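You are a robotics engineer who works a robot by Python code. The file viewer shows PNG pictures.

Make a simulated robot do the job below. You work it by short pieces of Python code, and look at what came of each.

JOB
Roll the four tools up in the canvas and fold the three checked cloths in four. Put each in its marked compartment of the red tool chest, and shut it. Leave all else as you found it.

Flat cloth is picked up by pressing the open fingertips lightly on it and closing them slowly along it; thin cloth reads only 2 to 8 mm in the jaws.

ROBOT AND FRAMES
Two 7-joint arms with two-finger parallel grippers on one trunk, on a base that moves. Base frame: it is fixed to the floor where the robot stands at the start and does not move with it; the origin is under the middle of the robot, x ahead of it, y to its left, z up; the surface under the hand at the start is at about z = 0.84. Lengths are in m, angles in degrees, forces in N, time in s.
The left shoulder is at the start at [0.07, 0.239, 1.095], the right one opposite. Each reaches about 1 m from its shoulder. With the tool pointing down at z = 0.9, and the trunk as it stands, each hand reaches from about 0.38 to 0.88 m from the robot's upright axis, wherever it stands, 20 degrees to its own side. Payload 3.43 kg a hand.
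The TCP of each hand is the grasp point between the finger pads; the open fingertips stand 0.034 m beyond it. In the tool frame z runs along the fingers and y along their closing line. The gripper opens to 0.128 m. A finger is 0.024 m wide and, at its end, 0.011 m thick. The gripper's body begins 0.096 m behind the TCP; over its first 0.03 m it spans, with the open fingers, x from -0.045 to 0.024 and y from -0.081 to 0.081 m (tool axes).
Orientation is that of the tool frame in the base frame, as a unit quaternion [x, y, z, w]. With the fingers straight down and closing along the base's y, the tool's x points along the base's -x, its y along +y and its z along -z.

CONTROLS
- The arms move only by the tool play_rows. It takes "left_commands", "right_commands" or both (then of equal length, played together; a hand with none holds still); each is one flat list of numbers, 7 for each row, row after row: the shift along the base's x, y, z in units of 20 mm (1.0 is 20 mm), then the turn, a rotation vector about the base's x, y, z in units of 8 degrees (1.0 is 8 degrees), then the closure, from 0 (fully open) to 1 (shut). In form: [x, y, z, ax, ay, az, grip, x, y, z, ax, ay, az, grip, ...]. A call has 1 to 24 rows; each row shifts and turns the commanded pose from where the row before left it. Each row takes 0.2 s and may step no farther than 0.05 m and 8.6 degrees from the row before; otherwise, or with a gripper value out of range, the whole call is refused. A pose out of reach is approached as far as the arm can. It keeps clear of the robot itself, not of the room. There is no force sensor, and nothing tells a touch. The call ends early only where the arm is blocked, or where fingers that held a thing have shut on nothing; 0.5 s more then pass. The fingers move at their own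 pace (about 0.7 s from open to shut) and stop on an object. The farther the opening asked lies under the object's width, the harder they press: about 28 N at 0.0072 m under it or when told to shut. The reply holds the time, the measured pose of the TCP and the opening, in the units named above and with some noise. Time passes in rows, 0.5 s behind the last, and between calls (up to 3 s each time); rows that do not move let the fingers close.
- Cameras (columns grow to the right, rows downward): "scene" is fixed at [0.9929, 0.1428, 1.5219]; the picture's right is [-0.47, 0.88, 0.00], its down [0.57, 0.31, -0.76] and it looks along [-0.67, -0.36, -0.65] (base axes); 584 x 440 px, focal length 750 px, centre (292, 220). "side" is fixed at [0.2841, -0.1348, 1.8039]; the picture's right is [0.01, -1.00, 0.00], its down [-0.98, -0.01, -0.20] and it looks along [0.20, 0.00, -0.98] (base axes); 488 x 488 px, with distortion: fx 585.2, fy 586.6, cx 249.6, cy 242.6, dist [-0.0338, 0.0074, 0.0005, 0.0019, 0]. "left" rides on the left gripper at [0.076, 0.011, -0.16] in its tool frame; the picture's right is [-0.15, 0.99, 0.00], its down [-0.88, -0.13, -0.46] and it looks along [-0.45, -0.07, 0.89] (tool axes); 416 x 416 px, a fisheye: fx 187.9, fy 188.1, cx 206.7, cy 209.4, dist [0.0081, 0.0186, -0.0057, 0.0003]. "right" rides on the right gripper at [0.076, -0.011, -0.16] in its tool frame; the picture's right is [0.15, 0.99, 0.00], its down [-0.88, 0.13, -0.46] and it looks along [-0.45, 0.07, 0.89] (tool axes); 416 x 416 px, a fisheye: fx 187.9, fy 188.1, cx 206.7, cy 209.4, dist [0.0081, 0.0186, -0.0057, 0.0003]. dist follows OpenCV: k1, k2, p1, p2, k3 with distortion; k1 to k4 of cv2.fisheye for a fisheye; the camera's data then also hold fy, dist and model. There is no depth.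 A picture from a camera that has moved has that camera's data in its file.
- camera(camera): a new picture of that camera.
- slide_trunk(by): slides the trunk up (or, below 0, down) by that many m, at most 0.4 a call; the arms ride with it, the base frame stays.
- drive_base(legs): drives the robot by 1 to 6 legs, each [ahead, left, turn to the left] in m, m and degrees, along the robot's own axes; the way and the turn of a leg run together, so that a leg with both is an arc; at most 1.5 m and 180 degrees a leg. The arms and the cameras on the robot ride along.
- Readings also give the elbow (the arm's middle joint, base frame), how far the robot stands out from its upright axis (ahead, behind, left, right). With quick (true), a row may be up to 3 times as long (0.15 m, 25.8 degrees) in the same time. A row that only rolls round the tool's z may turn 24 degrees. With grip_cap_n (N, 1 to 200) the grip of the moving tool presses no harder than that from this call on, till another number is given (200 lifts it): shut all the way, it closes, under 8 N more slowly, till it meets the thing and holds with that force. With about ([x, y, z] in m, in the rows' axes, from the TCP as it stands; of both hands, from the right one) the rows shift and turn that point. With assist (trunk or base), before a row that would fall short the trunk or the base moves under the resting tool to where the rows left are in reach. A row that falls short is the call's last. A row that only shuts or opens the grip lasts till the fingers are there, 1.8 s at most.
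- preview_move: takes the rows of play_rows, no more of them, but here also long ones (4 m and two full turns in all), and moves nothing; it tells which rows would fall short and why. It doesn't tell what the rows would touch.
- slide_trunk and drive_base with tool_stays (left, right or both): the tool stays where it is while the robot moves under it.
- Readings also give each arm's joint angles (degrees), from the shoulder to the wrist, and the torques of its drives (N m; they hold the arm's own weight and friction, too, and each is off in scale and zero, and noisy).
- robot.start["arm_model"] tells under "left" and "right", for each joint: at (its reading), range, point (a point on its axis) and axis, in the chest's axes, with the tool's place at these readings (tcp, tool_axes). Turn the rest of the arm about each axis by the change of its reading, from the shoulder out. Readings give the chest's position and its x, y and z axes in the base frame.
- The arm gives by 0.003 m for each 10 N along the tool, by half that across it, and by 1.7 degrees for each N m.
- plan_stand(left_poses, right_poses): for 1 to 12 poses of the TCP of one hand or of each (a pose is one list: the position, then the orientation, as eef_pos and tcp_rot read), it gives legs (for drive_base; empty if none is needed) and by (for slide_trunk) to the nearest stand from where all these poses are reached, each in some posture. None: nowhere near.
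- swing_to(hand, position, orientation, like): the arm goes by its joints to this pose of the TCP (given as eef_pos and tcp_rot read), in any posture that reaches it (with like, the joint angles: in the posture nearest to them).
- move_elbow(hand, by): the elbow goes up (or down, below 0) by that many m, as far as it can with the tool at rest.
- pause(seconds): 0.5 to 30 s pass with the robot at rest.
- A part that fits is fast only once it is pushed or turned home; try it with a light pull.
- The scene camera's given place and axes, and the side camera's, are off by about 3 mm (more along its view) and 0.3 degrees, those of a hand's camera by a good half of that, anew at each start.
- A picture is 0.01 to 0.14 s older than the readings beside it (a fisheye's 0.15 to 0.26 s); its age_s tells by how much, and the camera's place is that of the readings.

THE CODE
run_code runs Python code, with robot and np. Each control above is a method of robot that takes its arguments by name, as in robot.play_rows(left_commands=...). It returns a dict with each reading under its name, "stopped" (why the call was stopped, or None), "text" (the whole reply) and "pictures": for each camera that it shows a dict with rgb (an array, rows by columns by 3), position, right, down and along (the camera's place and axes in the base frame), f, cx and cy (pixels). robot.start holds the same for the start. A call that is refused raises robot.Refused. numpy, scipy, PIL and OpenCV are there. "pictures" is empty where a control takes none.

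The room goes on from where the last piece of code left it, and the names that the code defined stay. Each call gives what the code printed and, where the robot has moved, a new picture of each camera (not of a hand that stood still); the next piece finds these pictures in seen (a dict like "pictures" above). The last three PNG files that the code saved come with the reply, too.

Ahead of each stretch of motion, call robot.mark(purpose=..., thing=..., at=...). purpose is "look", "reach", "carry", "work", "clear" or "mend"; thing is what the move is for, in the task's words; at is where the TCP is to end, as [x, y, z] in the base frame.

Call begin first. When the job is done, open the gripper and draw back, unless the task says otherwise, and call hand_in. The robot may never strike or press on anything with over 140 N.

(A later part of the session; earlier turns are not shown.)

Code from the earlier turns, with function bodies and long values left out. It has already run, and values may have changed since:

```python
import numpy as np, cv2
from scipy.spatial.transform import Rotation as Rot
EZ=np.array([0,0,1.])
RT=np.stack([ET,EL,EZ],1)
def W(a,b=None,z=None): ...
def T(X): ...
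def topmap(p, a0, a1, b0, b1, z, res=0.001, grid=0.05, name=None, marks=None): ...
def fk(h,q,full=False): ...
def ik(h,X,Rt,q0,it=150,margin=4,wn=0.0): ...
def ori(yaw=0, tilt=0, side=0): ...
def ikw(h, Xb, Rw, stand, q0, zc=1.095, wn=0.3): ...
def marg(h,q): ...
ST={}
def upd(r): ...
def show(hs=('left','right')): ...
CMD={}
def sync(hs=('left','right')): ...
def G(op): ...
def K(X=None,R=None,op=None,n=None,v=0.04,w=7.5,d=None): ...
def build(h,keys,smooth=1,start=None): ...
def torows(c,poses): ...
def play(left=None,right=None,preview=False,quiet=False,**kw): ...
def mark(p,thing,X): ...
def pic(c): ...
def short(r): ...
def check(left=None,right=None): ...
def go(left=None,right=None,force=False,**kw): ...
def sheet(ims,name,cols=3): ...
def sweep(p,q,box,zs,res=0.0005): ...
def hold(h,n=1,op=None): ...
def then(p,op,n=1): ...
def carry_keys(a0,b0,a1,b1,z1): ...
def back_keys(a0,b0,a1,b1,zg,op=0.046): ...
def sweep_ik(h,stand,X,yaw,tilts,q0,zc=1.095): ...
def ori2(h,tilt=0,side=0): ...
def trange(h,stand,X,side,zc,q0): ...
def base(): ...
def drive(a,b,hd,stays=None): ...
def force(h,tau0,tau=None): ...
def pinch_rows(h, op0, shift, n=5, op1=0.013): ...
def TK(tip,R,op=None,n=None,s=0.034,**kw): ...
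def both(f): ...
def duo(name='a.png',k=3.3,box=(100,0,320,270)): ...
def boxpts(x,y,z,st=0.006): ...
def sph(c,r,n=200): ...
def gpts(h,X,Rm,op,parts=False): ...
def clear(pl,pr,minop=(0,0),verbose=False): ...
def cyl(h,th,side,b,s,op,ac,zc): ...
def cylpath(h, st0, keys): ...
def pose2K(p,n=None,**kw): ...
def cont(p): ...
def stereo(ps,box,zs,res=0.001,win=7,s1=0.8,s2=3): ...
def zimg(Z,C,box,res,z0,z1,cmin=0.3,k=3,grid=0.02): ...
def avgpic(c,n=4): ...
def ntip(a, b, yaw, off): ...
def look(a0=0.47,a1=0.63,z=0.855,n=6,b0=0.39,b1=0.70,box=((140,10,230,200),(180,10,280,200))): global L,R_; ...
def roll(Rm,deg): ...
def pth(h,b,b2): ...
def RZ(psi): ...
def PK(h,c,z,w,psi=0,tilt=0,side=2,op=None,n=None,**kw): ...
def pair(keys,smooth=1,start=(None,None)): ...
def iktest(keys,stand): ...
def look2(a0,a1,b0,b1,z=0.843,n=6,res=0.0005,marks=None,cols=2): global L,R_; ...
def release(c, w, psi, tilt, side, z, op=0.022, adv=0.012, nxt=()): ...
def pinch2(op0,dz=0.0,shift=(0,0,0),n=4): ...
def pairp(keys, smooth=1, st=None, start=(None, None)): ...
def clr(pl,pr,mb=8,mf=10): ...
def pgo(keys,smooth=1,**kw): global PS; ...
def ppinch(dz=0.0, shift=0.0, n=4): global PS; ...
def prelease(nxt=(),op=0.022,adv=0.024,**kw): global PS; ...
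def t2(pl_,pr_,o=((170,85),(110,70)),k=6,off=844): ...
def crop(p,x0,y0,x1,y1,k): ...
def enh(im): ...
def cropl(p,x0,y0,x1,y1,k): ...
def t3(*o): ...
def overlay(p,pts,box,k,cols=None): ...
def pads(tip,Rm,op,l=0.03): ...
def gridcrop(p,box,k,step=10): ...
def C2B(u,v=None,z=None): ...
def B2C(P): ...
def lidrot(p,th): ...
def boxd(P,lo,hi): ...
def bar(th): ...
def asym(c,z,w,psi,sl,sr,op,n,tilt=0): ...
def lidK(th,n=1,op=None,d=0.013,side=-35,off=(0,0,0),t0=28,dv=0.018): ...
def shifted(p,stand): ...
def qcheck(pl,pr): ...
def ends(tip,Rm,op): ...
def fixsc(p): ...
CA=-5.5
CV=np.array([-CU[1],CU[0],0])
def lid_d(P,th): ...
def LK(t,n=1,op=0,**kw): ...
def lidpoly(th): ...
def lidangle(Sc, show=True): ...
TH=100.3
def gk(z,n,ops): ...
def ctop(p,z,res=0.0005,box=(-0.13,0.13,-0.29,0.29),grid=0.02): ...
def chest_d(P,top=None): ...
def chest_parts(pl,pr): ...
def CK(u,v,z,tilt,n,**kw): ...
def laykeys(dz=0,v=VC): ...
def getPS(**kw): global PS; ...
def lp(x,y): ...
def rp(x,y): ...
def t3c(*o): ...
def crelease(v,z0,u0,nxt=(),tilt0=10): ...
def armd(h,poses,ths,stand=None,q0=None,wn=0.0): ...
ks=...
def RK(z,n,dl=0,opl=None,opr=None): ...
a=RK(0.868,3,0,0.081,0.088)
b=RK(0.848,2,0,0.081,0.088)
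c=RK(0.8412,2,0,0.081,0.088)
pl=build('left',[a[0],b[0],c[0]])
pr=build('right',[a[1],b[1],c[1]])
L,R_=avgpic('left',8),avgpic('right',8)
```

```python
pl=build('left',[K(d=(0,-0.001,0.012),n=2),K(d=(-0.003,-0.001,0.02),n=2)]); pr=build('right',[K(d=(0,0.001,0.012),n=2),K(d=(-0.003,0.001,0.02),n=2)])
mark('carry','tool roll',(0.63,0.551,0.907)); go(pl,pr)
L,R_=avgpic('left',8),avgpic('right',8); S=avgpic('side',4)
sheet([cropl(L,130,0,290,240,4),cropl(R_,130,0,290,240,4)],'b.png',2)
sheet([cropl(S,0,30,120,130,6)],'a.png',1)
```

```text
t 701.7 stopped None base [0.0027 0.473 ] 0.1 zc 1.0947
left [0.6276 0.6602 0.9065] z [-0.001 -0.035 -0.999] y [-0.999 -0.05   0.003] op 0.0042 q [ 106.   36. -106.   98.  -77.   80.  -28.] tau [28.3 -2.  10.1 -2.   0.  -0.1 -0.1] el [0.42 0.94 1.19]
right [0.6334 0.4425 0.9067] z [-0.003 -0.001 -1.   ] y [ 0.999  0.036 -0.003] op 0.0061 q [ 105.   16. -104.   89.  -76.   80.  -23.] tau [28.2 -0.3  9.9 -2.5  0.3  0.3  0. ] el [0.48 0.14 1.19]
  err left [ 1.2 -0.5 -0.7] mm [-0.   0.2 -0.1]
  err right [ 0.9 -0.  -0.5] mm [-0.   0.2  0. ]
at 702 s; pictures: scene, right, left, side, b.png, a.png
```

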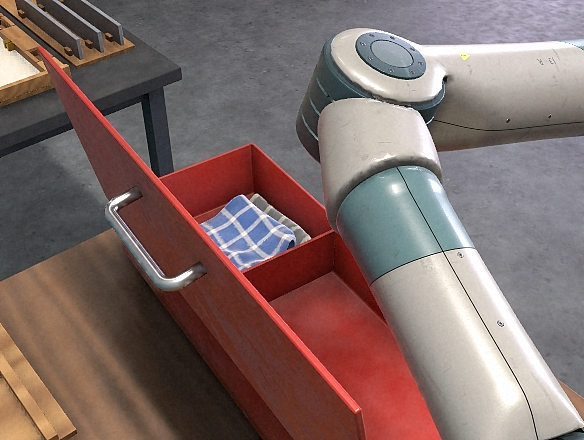

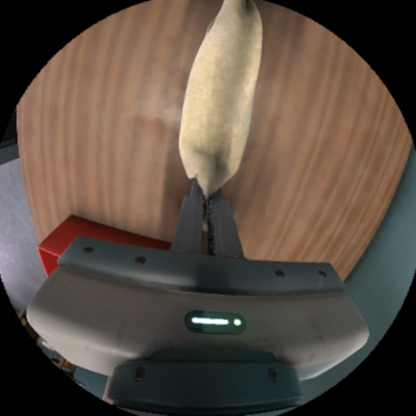

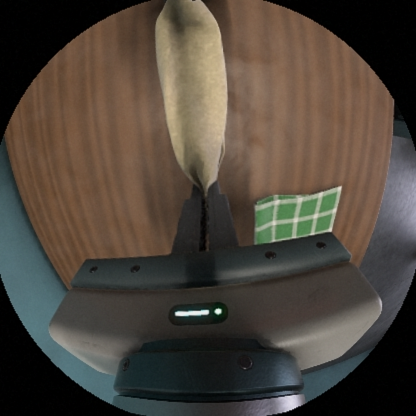

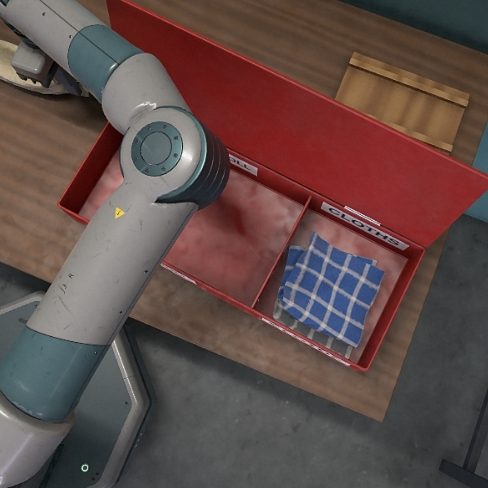

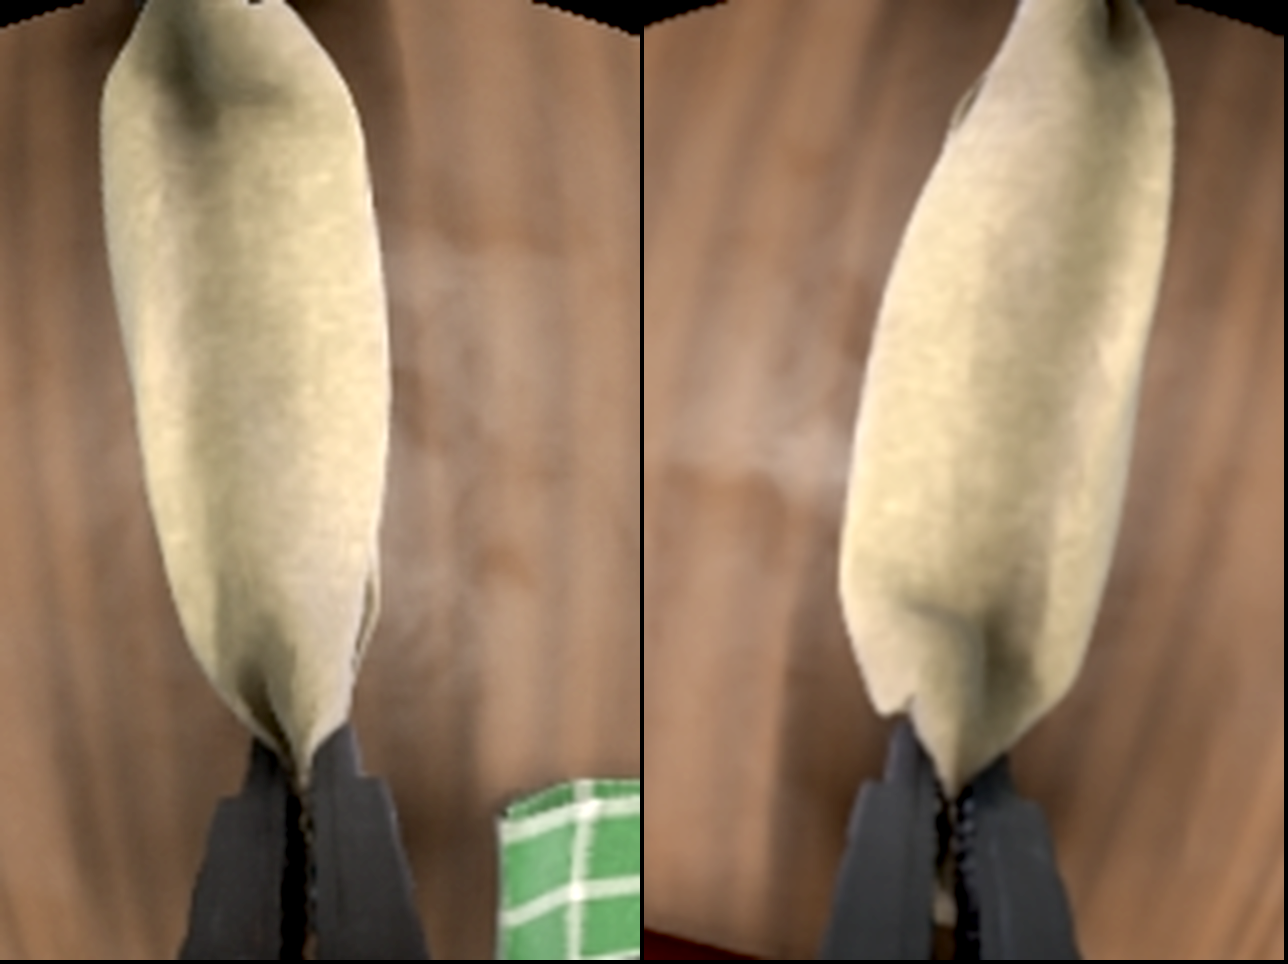

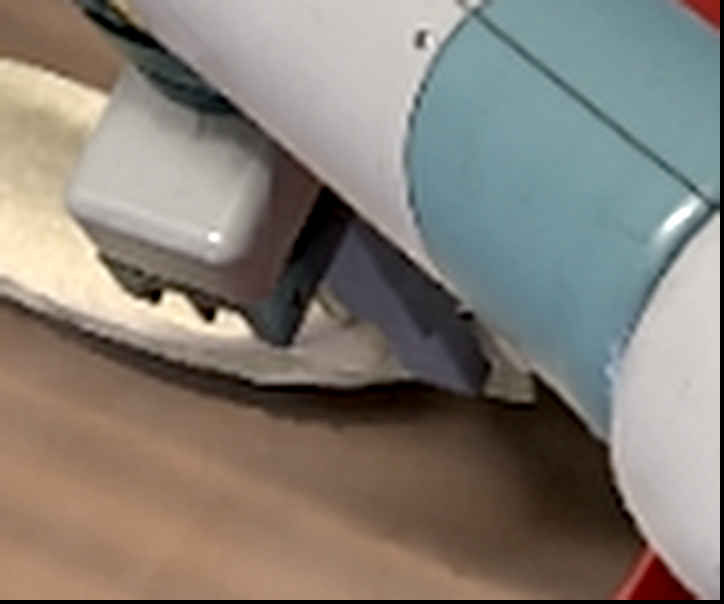

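```python
def rigid_init():
    global RG
    tp={h:T(CMD[h]['X']+0.034*CMD[h]['R'][:,2]) for h in ('left','right')}; m=(tp['left']+tp['right'])/2; d=tp['left']-tp['right']
    psi=np.degrees(np.arctan2(-d[0],d[1])); Rz=Rot.from_euler('z',psi,degrees=True).as_matrix()
    RG=dict(st=dict(c=m[:2].copy(),z=m[2],psi=psi,tilt=0.0),loc={h:(Rz.T@(tp[h]-m),Rz.T@RT.T@CMD[h]['R']) for h in tp}); print(RG['st'])
def rigid(keys,smooth=1,st=None,start=(None,None)):
    st=dict(st or RG['st']); ks={'left':[],'right':[]}
    for k in keys:
        k=dict(k); n=k.pop('n'); op=k.pop('op',None); s1=dict(st,**k); s1['c']=np.array(s1['c'],float)
        M=Rot.from_euler('z',s1['psi'],degrees=True).as_matrix()@Rot.from_euler('y',-s1['tilt'],degrees=True).as_matrix()
        for h in ks: ks[h].append(TK(np.r_[s1['c'],s1['z']]+M@RG['loc'][h][0],RT@M@RG['loc'][h][1],op,n))
        st=s1
    return (build('left',ks['left'],smooth,start[0]),build('right',ks['right'],smooth,start[1])),st
rigid_init()
VR=0.098
k1=[dict(c=(0.59,0.551),z=0.92,psi=0,n=3),dict(c=(0.52,0.53),z=0.99,psi=-2,n=4)]
k2=[dict(c=(0.51,0.44),z=0.995,psi=-3.5,n=3),CK(-0.005,VR,0.99,0,8)]
k3=[CK(0.0,VR,0.85,0,7)]
(pl,pr),st=rigid(k1+k2+k3); chest_parts(pl,pr); clear(pl,pr); print(qcheck(pl,pr)); print(armd('right',pr,[TH]*len(pr))[:,3].min(),armd('left',pl,[TH]*len(pr))[:,3].min())
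(pl,pr),st=rigid(k1); mark('carry','tool roll',(0.52,0.53,1.024)); go(pl,pr); RG['st']=st
L,R_=avgpic('left',8),avgpic('right',8); S=avgpic('side',4)
sheet([cropl(L,130,0,290,240,4),cropl(R_,130,0,290,240,4)],'b.png',2)
```

```text
{'c': array([0.6295, 0.551 ]), 'z': np.float64(0.8732), 'psi': np.float64(1.5838115708619156), 'tilt': 0.0}
near far right left divider lid floor [ 51.  55. 213.  41.  51.  42.   5.] at [25 25 25 25 25 25 25]
rows 26 min mm [finger-finger, body, ltip, rtip, lbody, rbody, chest] [193.   5.  10.  10. 138. 140.  41.] at [13 14 25 25 25 25 25]
OK
41.06248238448297 82.00966163615136
t 703.7 stopped None base [0.0027 0.473 ] 0.1 zc 1.0947
left [0.5243 0.6385 1.0235] z [ 0.001 -0.03  -1.   ] y [-1.     0.007 -0.002] op 0.0042 q [ 118.   39. -100.  113.  -67.   87.  -18.] tau [25.2 -2.5  8.9 -4.   0.  -0.1 -0.2] el [0.39 0.96 1.26]
right [0.5167 0.4209 1.0232] z [ 0.006  0.001 -1.   ] y [ 1.    -0.029  0.006] op 0.0061 q [118.  24. -99. 109. -66.  85.  -6.] tau [24.1 -0.2  9.4 -3.3  0.2  0.3  0. ] el [0.43 0.09 1.28]
  err left [ 0.5 -1.2 -0.5] mm [ 0.3 -0.1  0.2]
  err right [ 0.4 -0.6 -0.8] mm [ 0.1 -0.3 -0.1]
at 704 s; pictures: scene, right, left, side, b.png
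```

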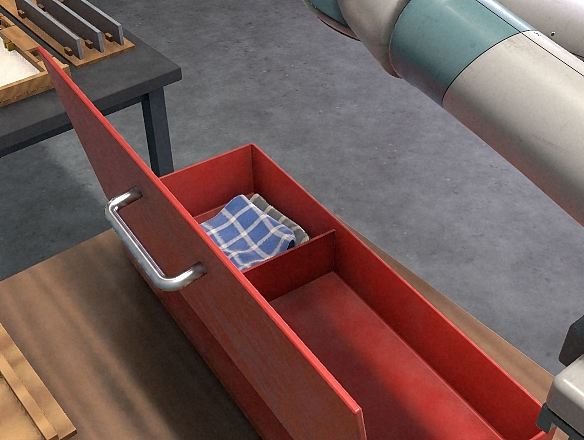

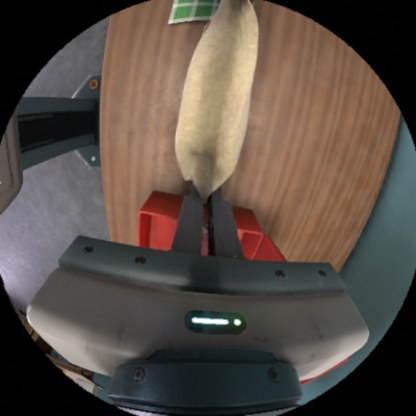

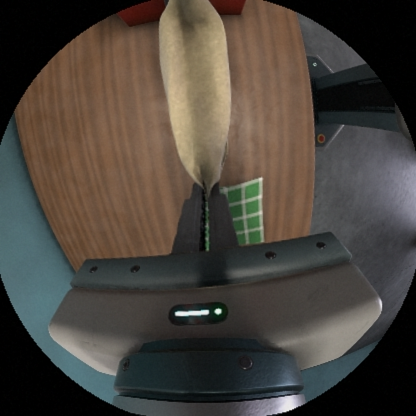

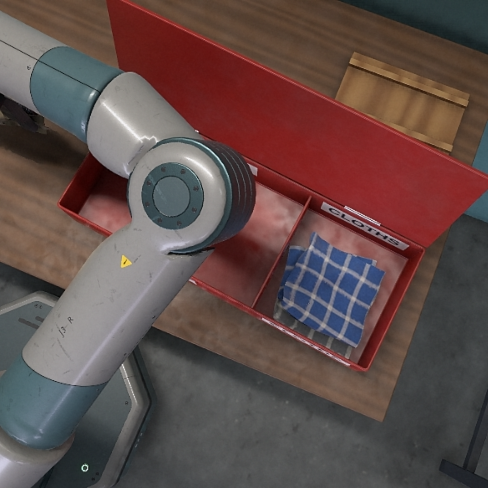

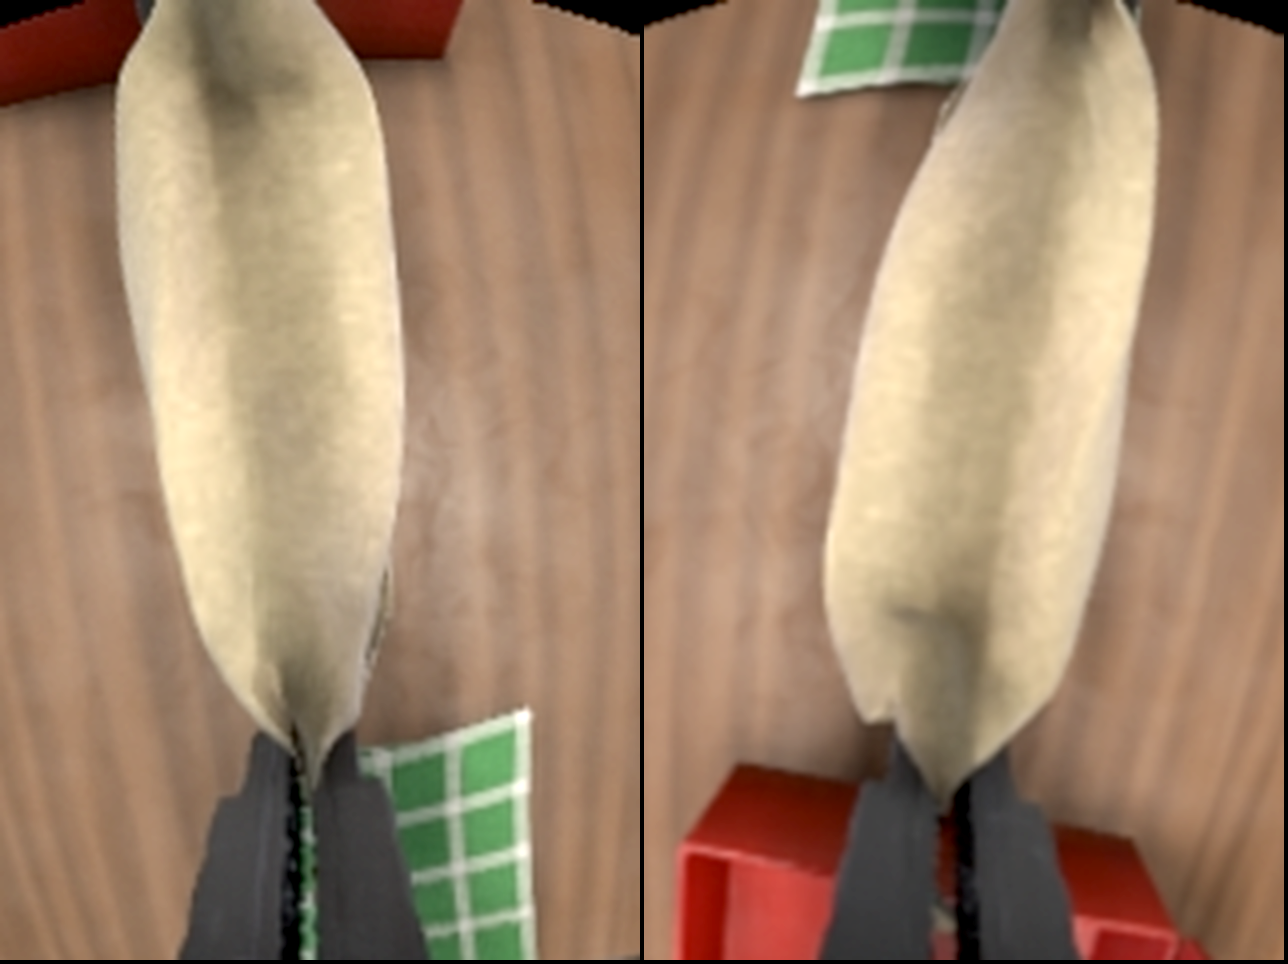

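```python
k2=[dict(c=(0.51,0.44),z=1.005,psi=-3.5,n=3),CK(-0.005,VR+0.02,1.0,0,7),CK(-0.005,VR,0.975,0,2)]
(pl,pr),st=rigid(k2); chest_parts(pl,pr); mark('carry','tool roll',C2B(0,VR,0.885)); go(pl,pr); RG['st']=st
L,R_=avgpic('left',6),avgpic('right',6); Sc=fixsc(avgpic('scene',6))
sheet([cropl(L,130,0,290,240,4),cropl(R_,130,0,290,240,4)],'b.png',2)
sheet([gridcrop(Sc,(260,200,560,440),4,20)],'a.png',1)
```

```text
near far right left divider lid floor [ 89. 108. 244.  62.  81.  69. 130.] at [12 12 12 12 12 12 12]
t 707.5 stopped None base [0.0027 0.473 ] 0.1 zc 1.0937
left [0.5088 0.2842 1.0094] z [-0.003 -0.035 -0.999] y [-0.997  0.071  0.001] op 0.0042 q [116.  -7. -98.  83. -63.  81.  -8.] tau [26.9  6.9  9.3 -4.2  0.  -0.1 -0. ] el [0.46 0.63 1.27]
right [0.4881 0.0674 1.0085] z [-0.001 -0.002 -1.   ] y [ 0.996 -0.086 -0.001] op 0.0061 q [ 120.   68. -102.  116.  -73.  100.  -38.] tau [15.5 -9.7  9.6 -1.9  0.2  0.2  0. ] el [ 0.24 -0.15  1.18]
  err left [ 0.5 -0.6  0.4] mm [-0.  0. -0.]
  err right [ 0.7 -0.  -0.5] mm [-0.1  0.1  0.2]
at 708 s; pictures: scene, right, left, side, b.png, a.png
```

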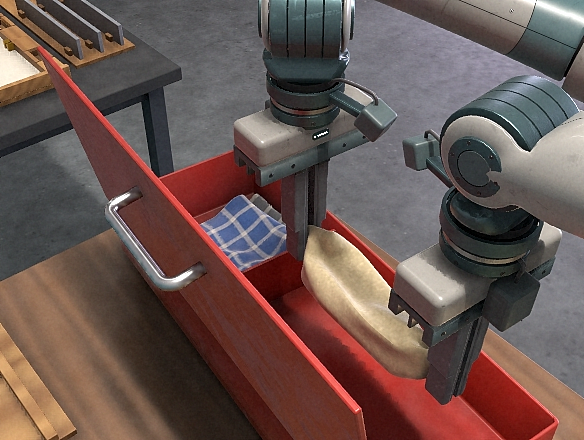

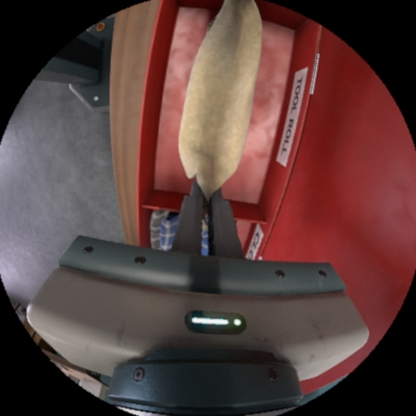

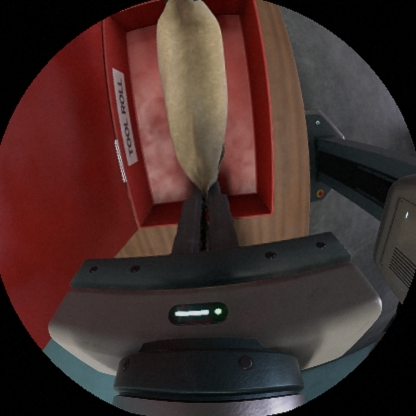

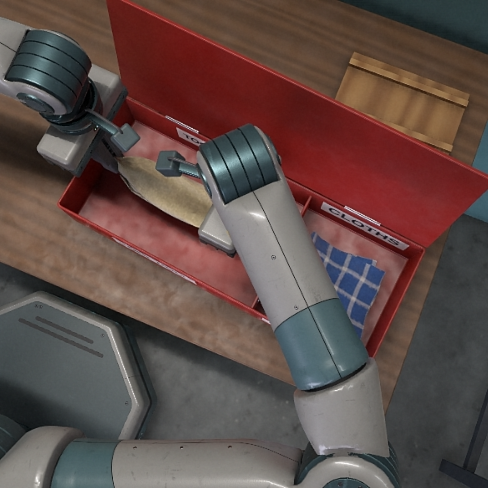

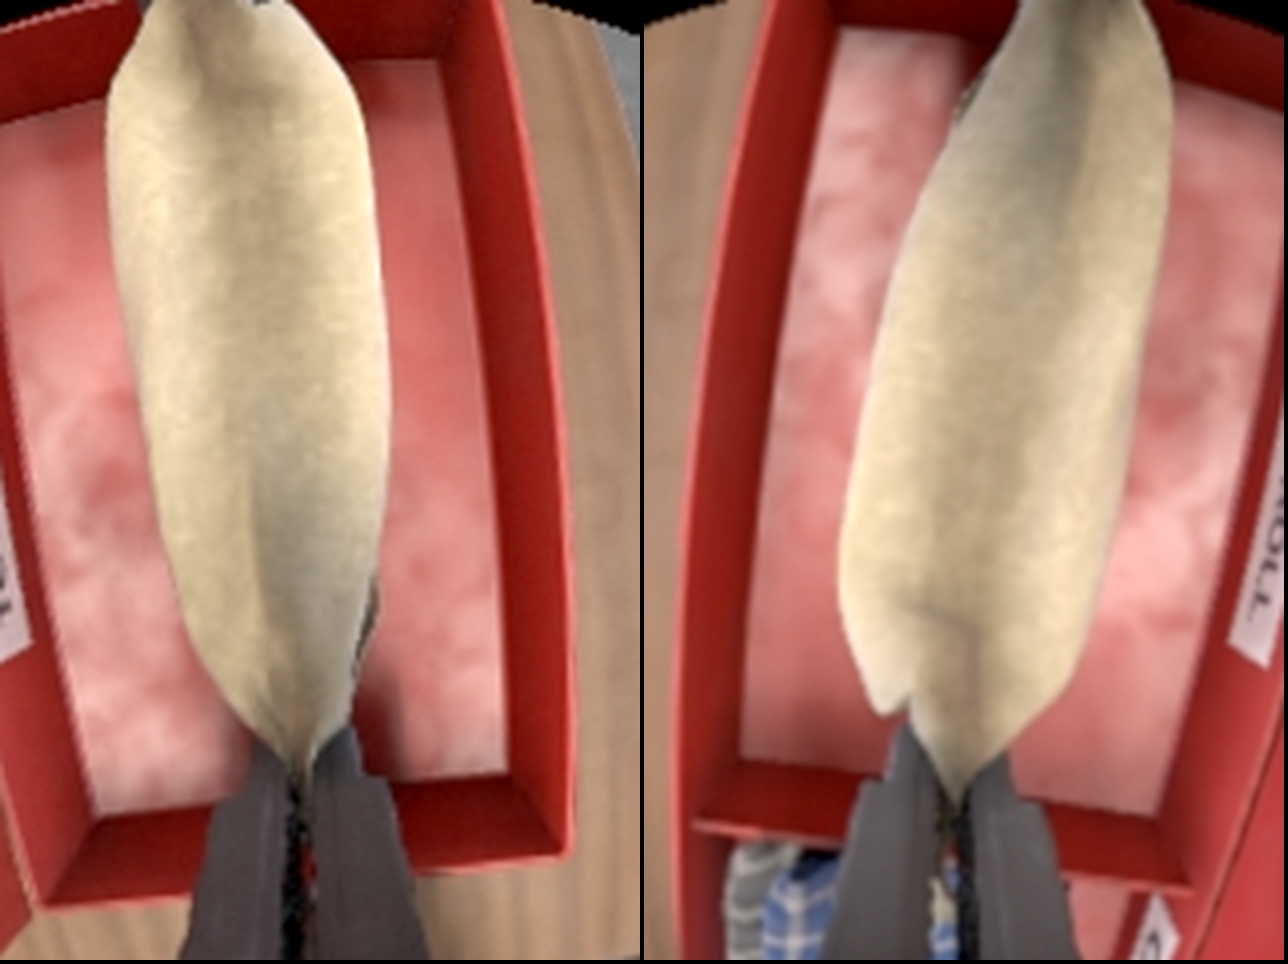

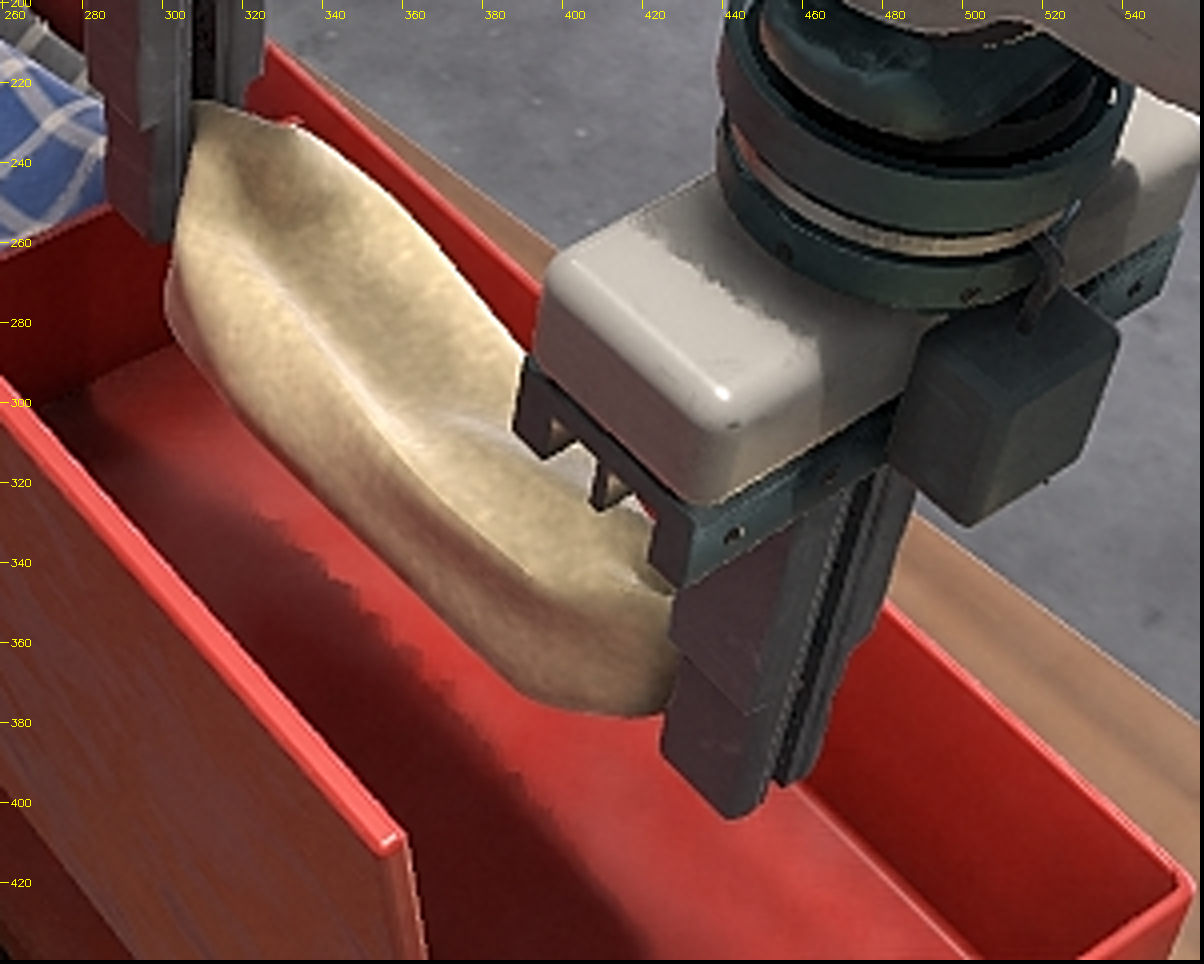

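```python
k3=[CK(-0.012,VR,0.89,0,3),CK(0.0,VR,0.86,0,3),CK(0.004,VR,0.8485,0,2)]
(pl,pr),st=rigid(k3); chest_parts(pl,pr); mark('carry','tool roll',C2B(0.004,VR,0.8825)); go(pl,pr); RG['st']=st
L,R_=avgpic('left',4),avgpic('right',4)
sheet([cropl(L,130,0,290,240,4),cropl(R_,130,0,290,240,4)],'b.png',2)
```

```text
near far right left divider lid floor [ 51.  51. 213.  41.  51.  37.   3.] at [8 8 8 8 7 8 8]
t 709.8 stopped None base [0.0027 0.473 ] 0.1 zc 1.0943
left [0.5169 0.284  0.8827] z [-0.003 -0.035 -0.999] y [-0.997  0.071  0.001] op 0.0042 q [ 106.   -8. -105.   86.  -72.   72.   -5.] tau [26.8  4.2  9.2 -3.  -0.1 -0.2 -0.1] el [0.48 0.62 1.2 ]
right [0.4969 0.0666 0.8835] z [-0.003 -0.    -1.   ] y [ 0.996 -0.086 -0.003] op 0.0061 q [ 109.   70. -109.  119.  -85.   86.  -37.] tau [15.1 -6.3  9.  -0.7  0.   0.1 -0. ] el [ 0.24 -0.16  1.14]
  err left [-0.3  0.1  0.2] mm [-0.  0. -0.]
  err right [ 0.6 -0.   1. ] mm [-0.   0.2  0.2]
at 710 s; pictures: scene, right, left, side, b.png
```

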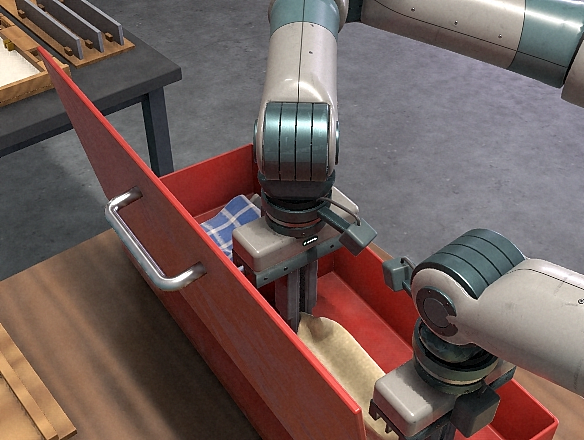

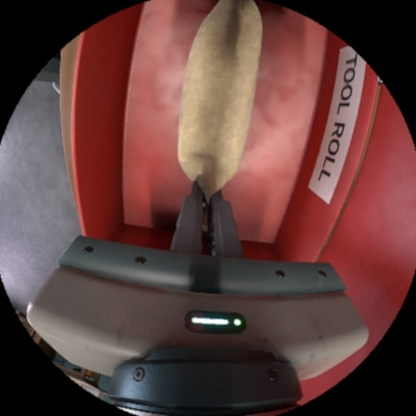

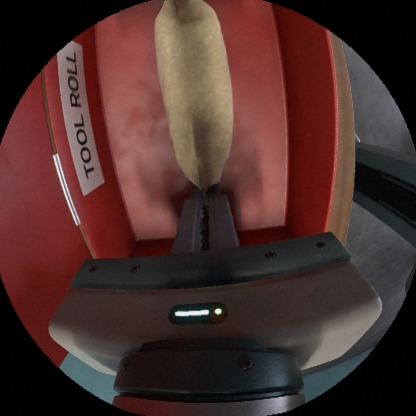

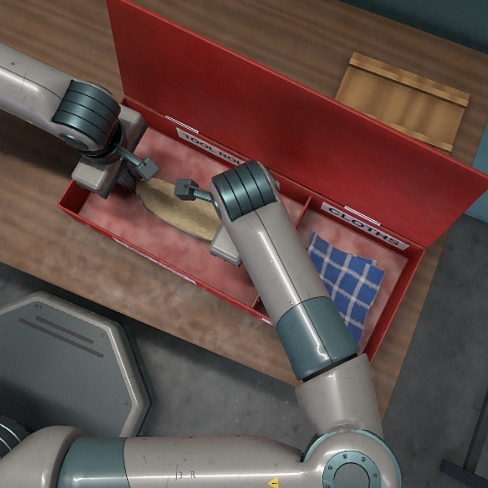

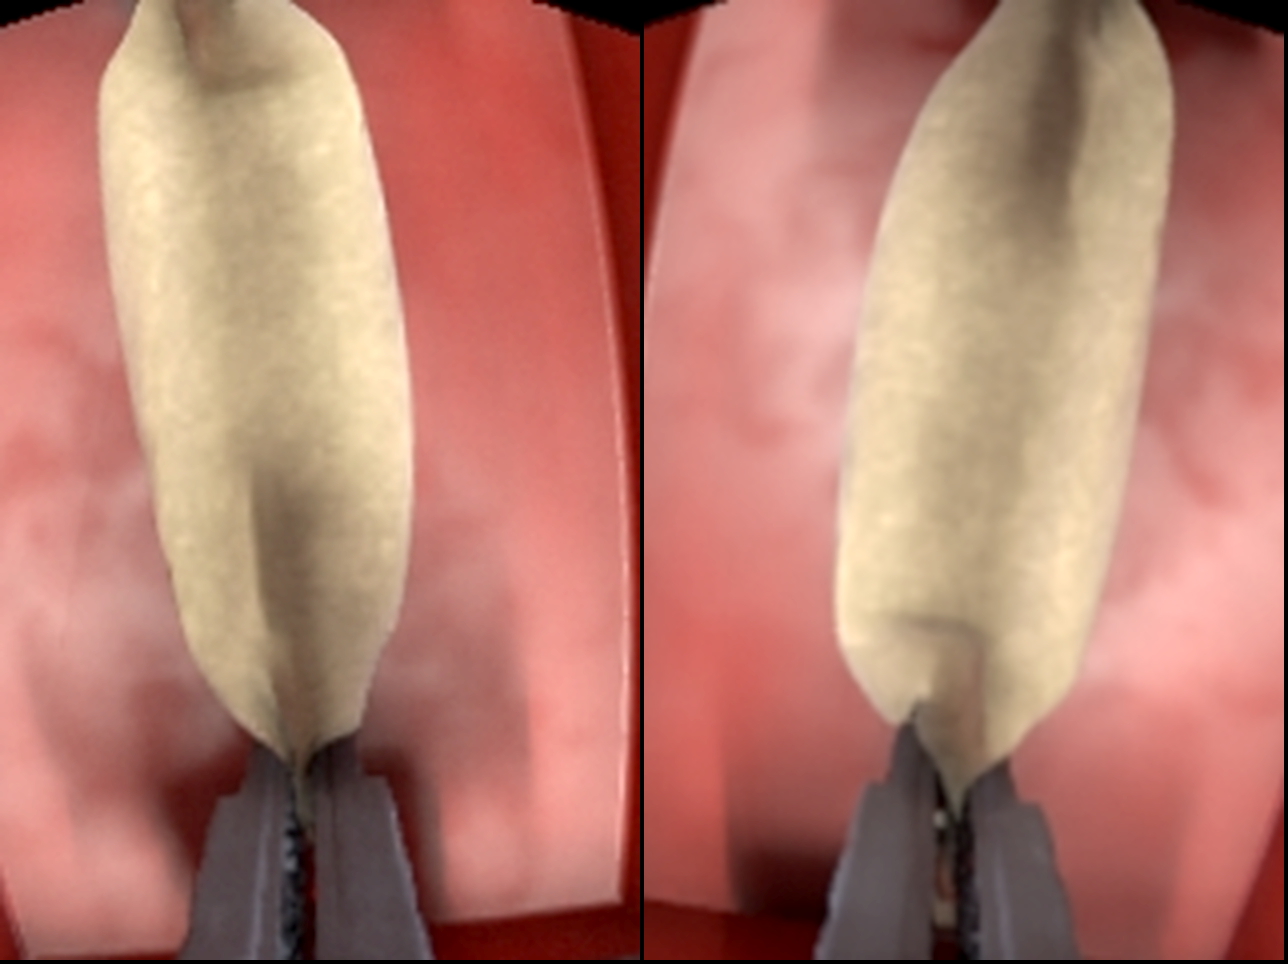

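```python
def rel(s): return [K(d=(0,0,0.003),op=0.016,n=2),K(d=CV*0.003*s+EZ*0.001,op=0.07,n=5),K(d=CV*0.003*s+EZ*0.03,n=2),K(d=EZ*0.085,n=3)]
pl=build('left',rel(1)); pr=build('right',rel(-1)); chest_parts(pl,pr)
mark('clear','tool roll',C2B(0.004,VR,1.0)); go(pl,pr)
L,R_=avgpic('left',12),avgpic('right',12); Sc=fixsc(avgpic('scene',6))
BR=(-0.08,0.09,-0.08,0.27)
sheet([ctop(x,0.862,0.0003,BR) for x in (L,R_)],'a.png',1)
sheet([crop(Sc,260,240,540,440,4)],'b.png',1)
```

```text
near far right left divider lid floor [ 46.  50. 211.  36.  45.  38.   4.] at [6 6 6 8 9 0 0]
t 718.5 stopped None base [0.0027 0.473 ] 0.1 zc 1.0947
left [0.5177 0.289  1.001 ] z [-0.    -0.034 -0.999] y [-0.997  0.071 -0.002] op 0.0705 q [115.  -6. -98.  83. -64.  81.  -9.] tau [26.9  5.5  9.4 -4.   0.  -0.1 -0.2] el [0.46 0.63 1.27]
right [0.4957 0.0606 1.0014] z [-0.002  0.001 -1.   ] y [ 0.996 -0.086 -0.002] op 0.0701 q [ 120.   68. -104.  114.  -74.   98.  -39.] tau [16.1 -9.5  9.3 -1.8  0.3  0.2 -0. ] el [ 0.24 -0.15  1.18]
  err left [-0.1 -0.9 -0.5] mm [ 0.  -0.1 -0. ]
  err right [-0.1 -0.  -0.1] mm [0.1 0.1 0.2]
at 719 s; pictures: scene, right, left, side, a.png, b.png
```

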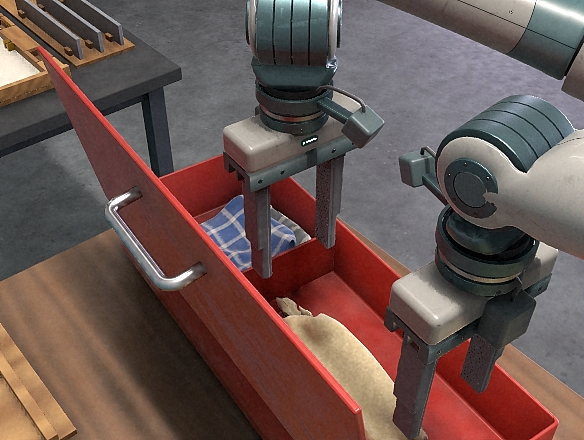

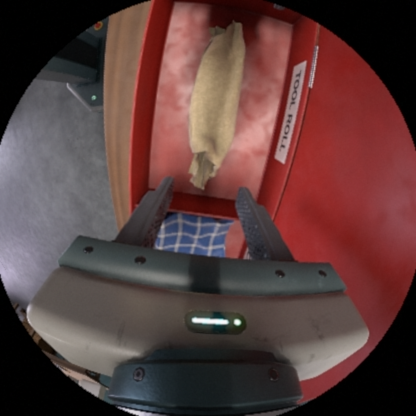

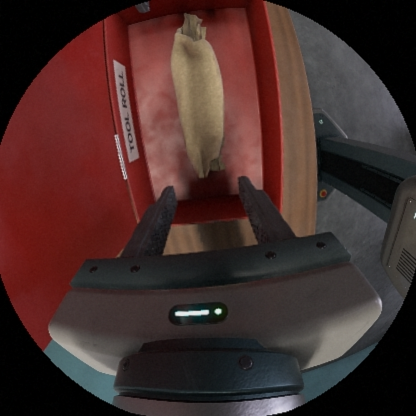

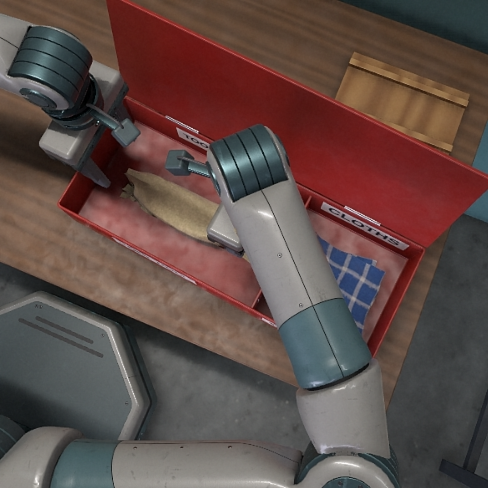

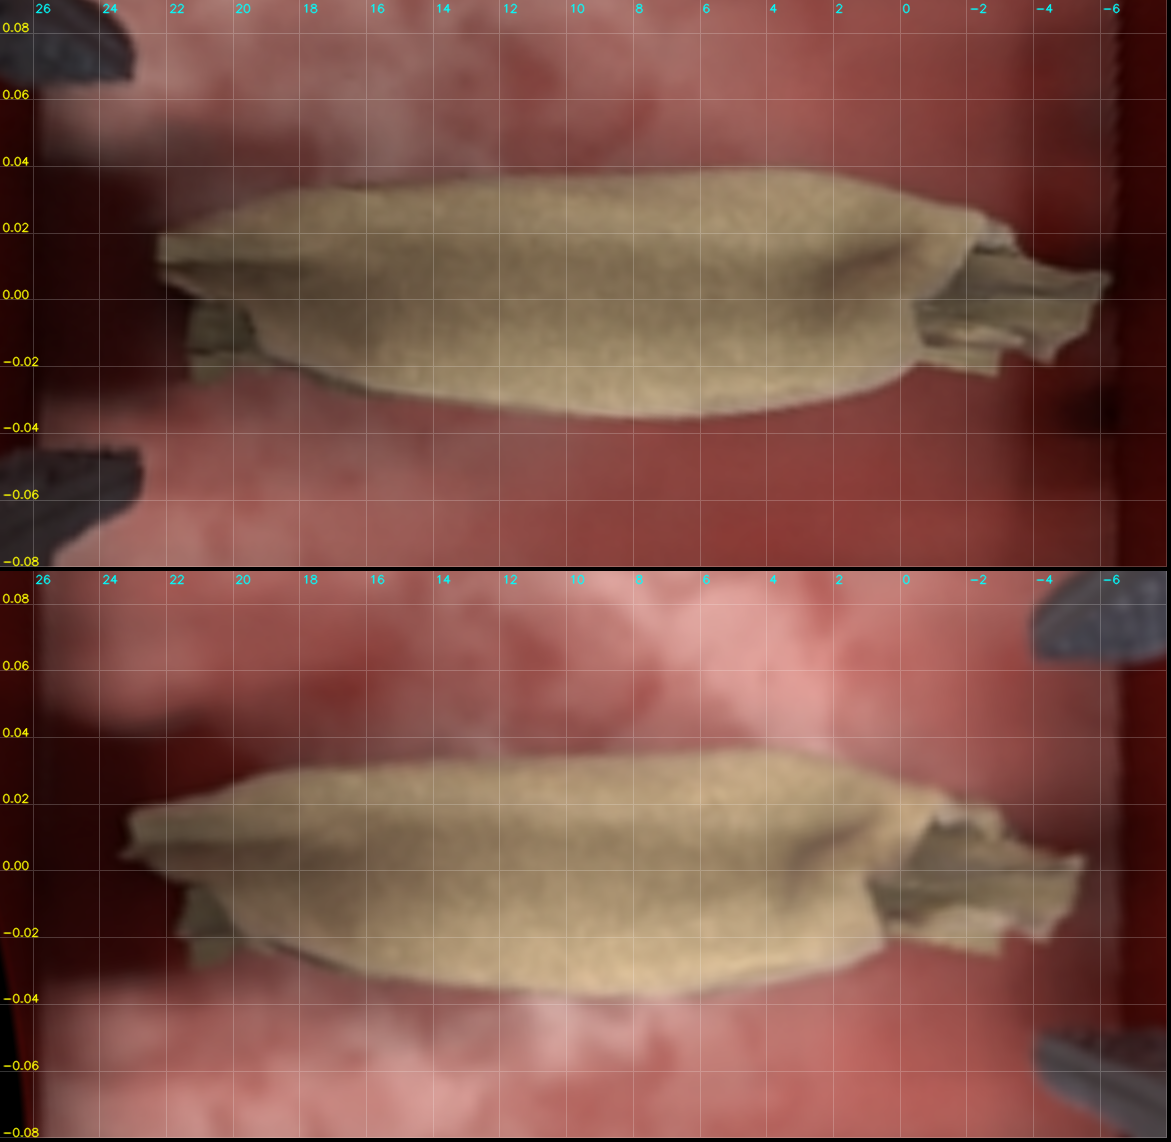

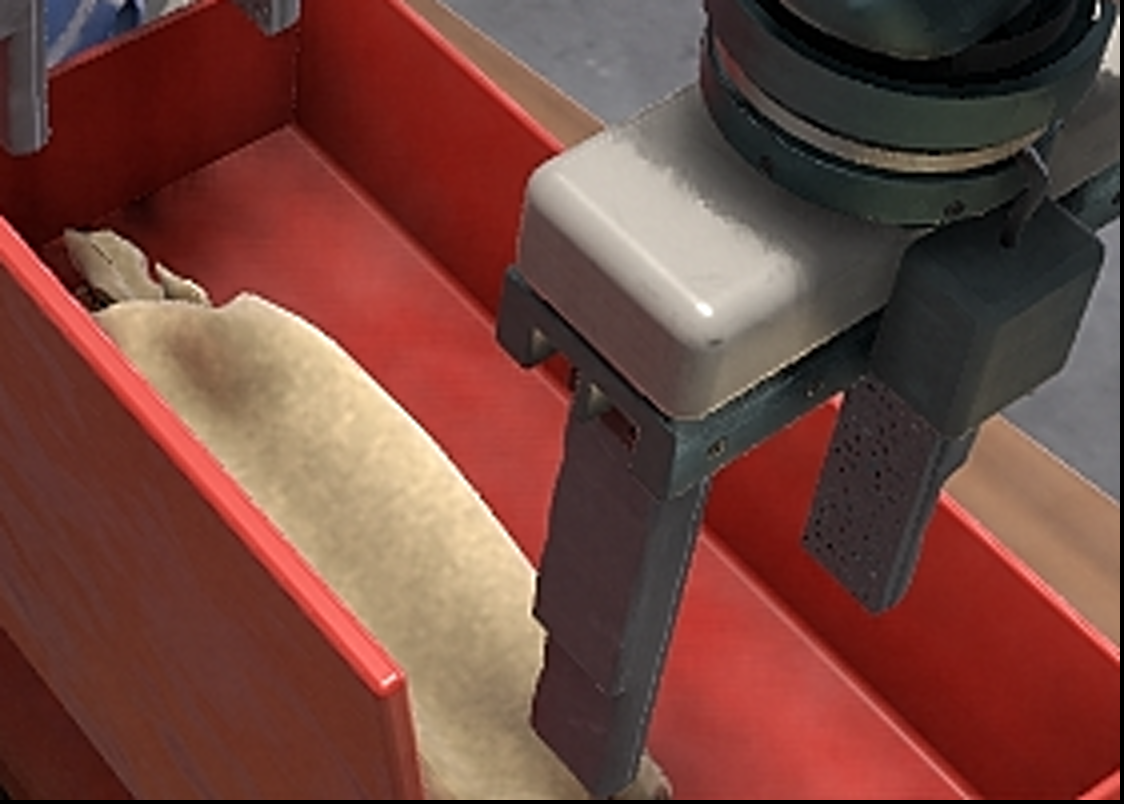

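```python
PS=dict(c=C2B(0.004,VR,0)[:2],z=0.9675,w=0.1148,psi=CA,tilt=0,side=1,op=0.07)
ks=[dict(c=(0.515,0.48),z=0.98,psi=-3,w=0.08,side=11,op=0.055,n=8),dict(c=(0.54,0.72),z=0.94,psi=0,w=0.042,side=20,op=0.046,n=7),dict(c=(0.545,0.752),z=0.892,w=0.041,n=3)]
(pl,pr),_=pairp(ks); chest_parts(pl,pr)
mark('reach','green checked cloth',(0.545,0.752,0.924)); pgo(ks)
L,R_=avgpic('left',12),avgpic('right',12)
sheet([topmap(x,0.39,0.62,0.64,0.87,0.852,0.0004,0.02) for x in (L,R_)],'a.png',3)
sheet([cropl(L,150,70,320,240,4.2),cropl(R_,100,70,270,240,4.2)],'b.png',2)
```

```text
near far right left divider lid floor [ 62.  67. 258.  39.  86.  60.  43.] at [ 1  0  0  1  0  0 18]
rows 19 min mm [finger-finger, body, ltip, rtip, lbody, rbody, chest] [ 59.  15.  48.  48. 159. 159.  39.] at [18 18 18 18 18 18  1]
t 723.6 stopped None base [0.0027 0.473 ] 0.1 zc 1.0955
left [0.5451 0.8037 0.9242] z [ 0.001 -0.339 -0.941] y [-1.     0.004 -0.003] op 0.0454 q [ 105.   66. -101.  110.  -69.   77.  -48.] tau [19.  -4.3  9.6 -0.3  0.2 -0.5 -0.1] el [0.27 1.09 1.14]
right [0.5453 0.6993 0.9238] z [ 0.003  0.34  -0.941] y [ 1.    -0.001  0.003] op 0.0452 q [103.  -3. -99.  86. -75.  62.  -4.] tau [25.5  2.1  9.6 -1.5  0.2 -0.3  0.1] el [0.49 0.29 1.19]
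  err left [ 0.1 -0.9  0.3] mm [ 0.2 -0.2 -0.2]
  err right [ 0.3 -0.1 -0.1] mm [-0.1 -0.2 -0. ]
at 724 s; pictures: scene, right, left, side, a.png, b.png
```

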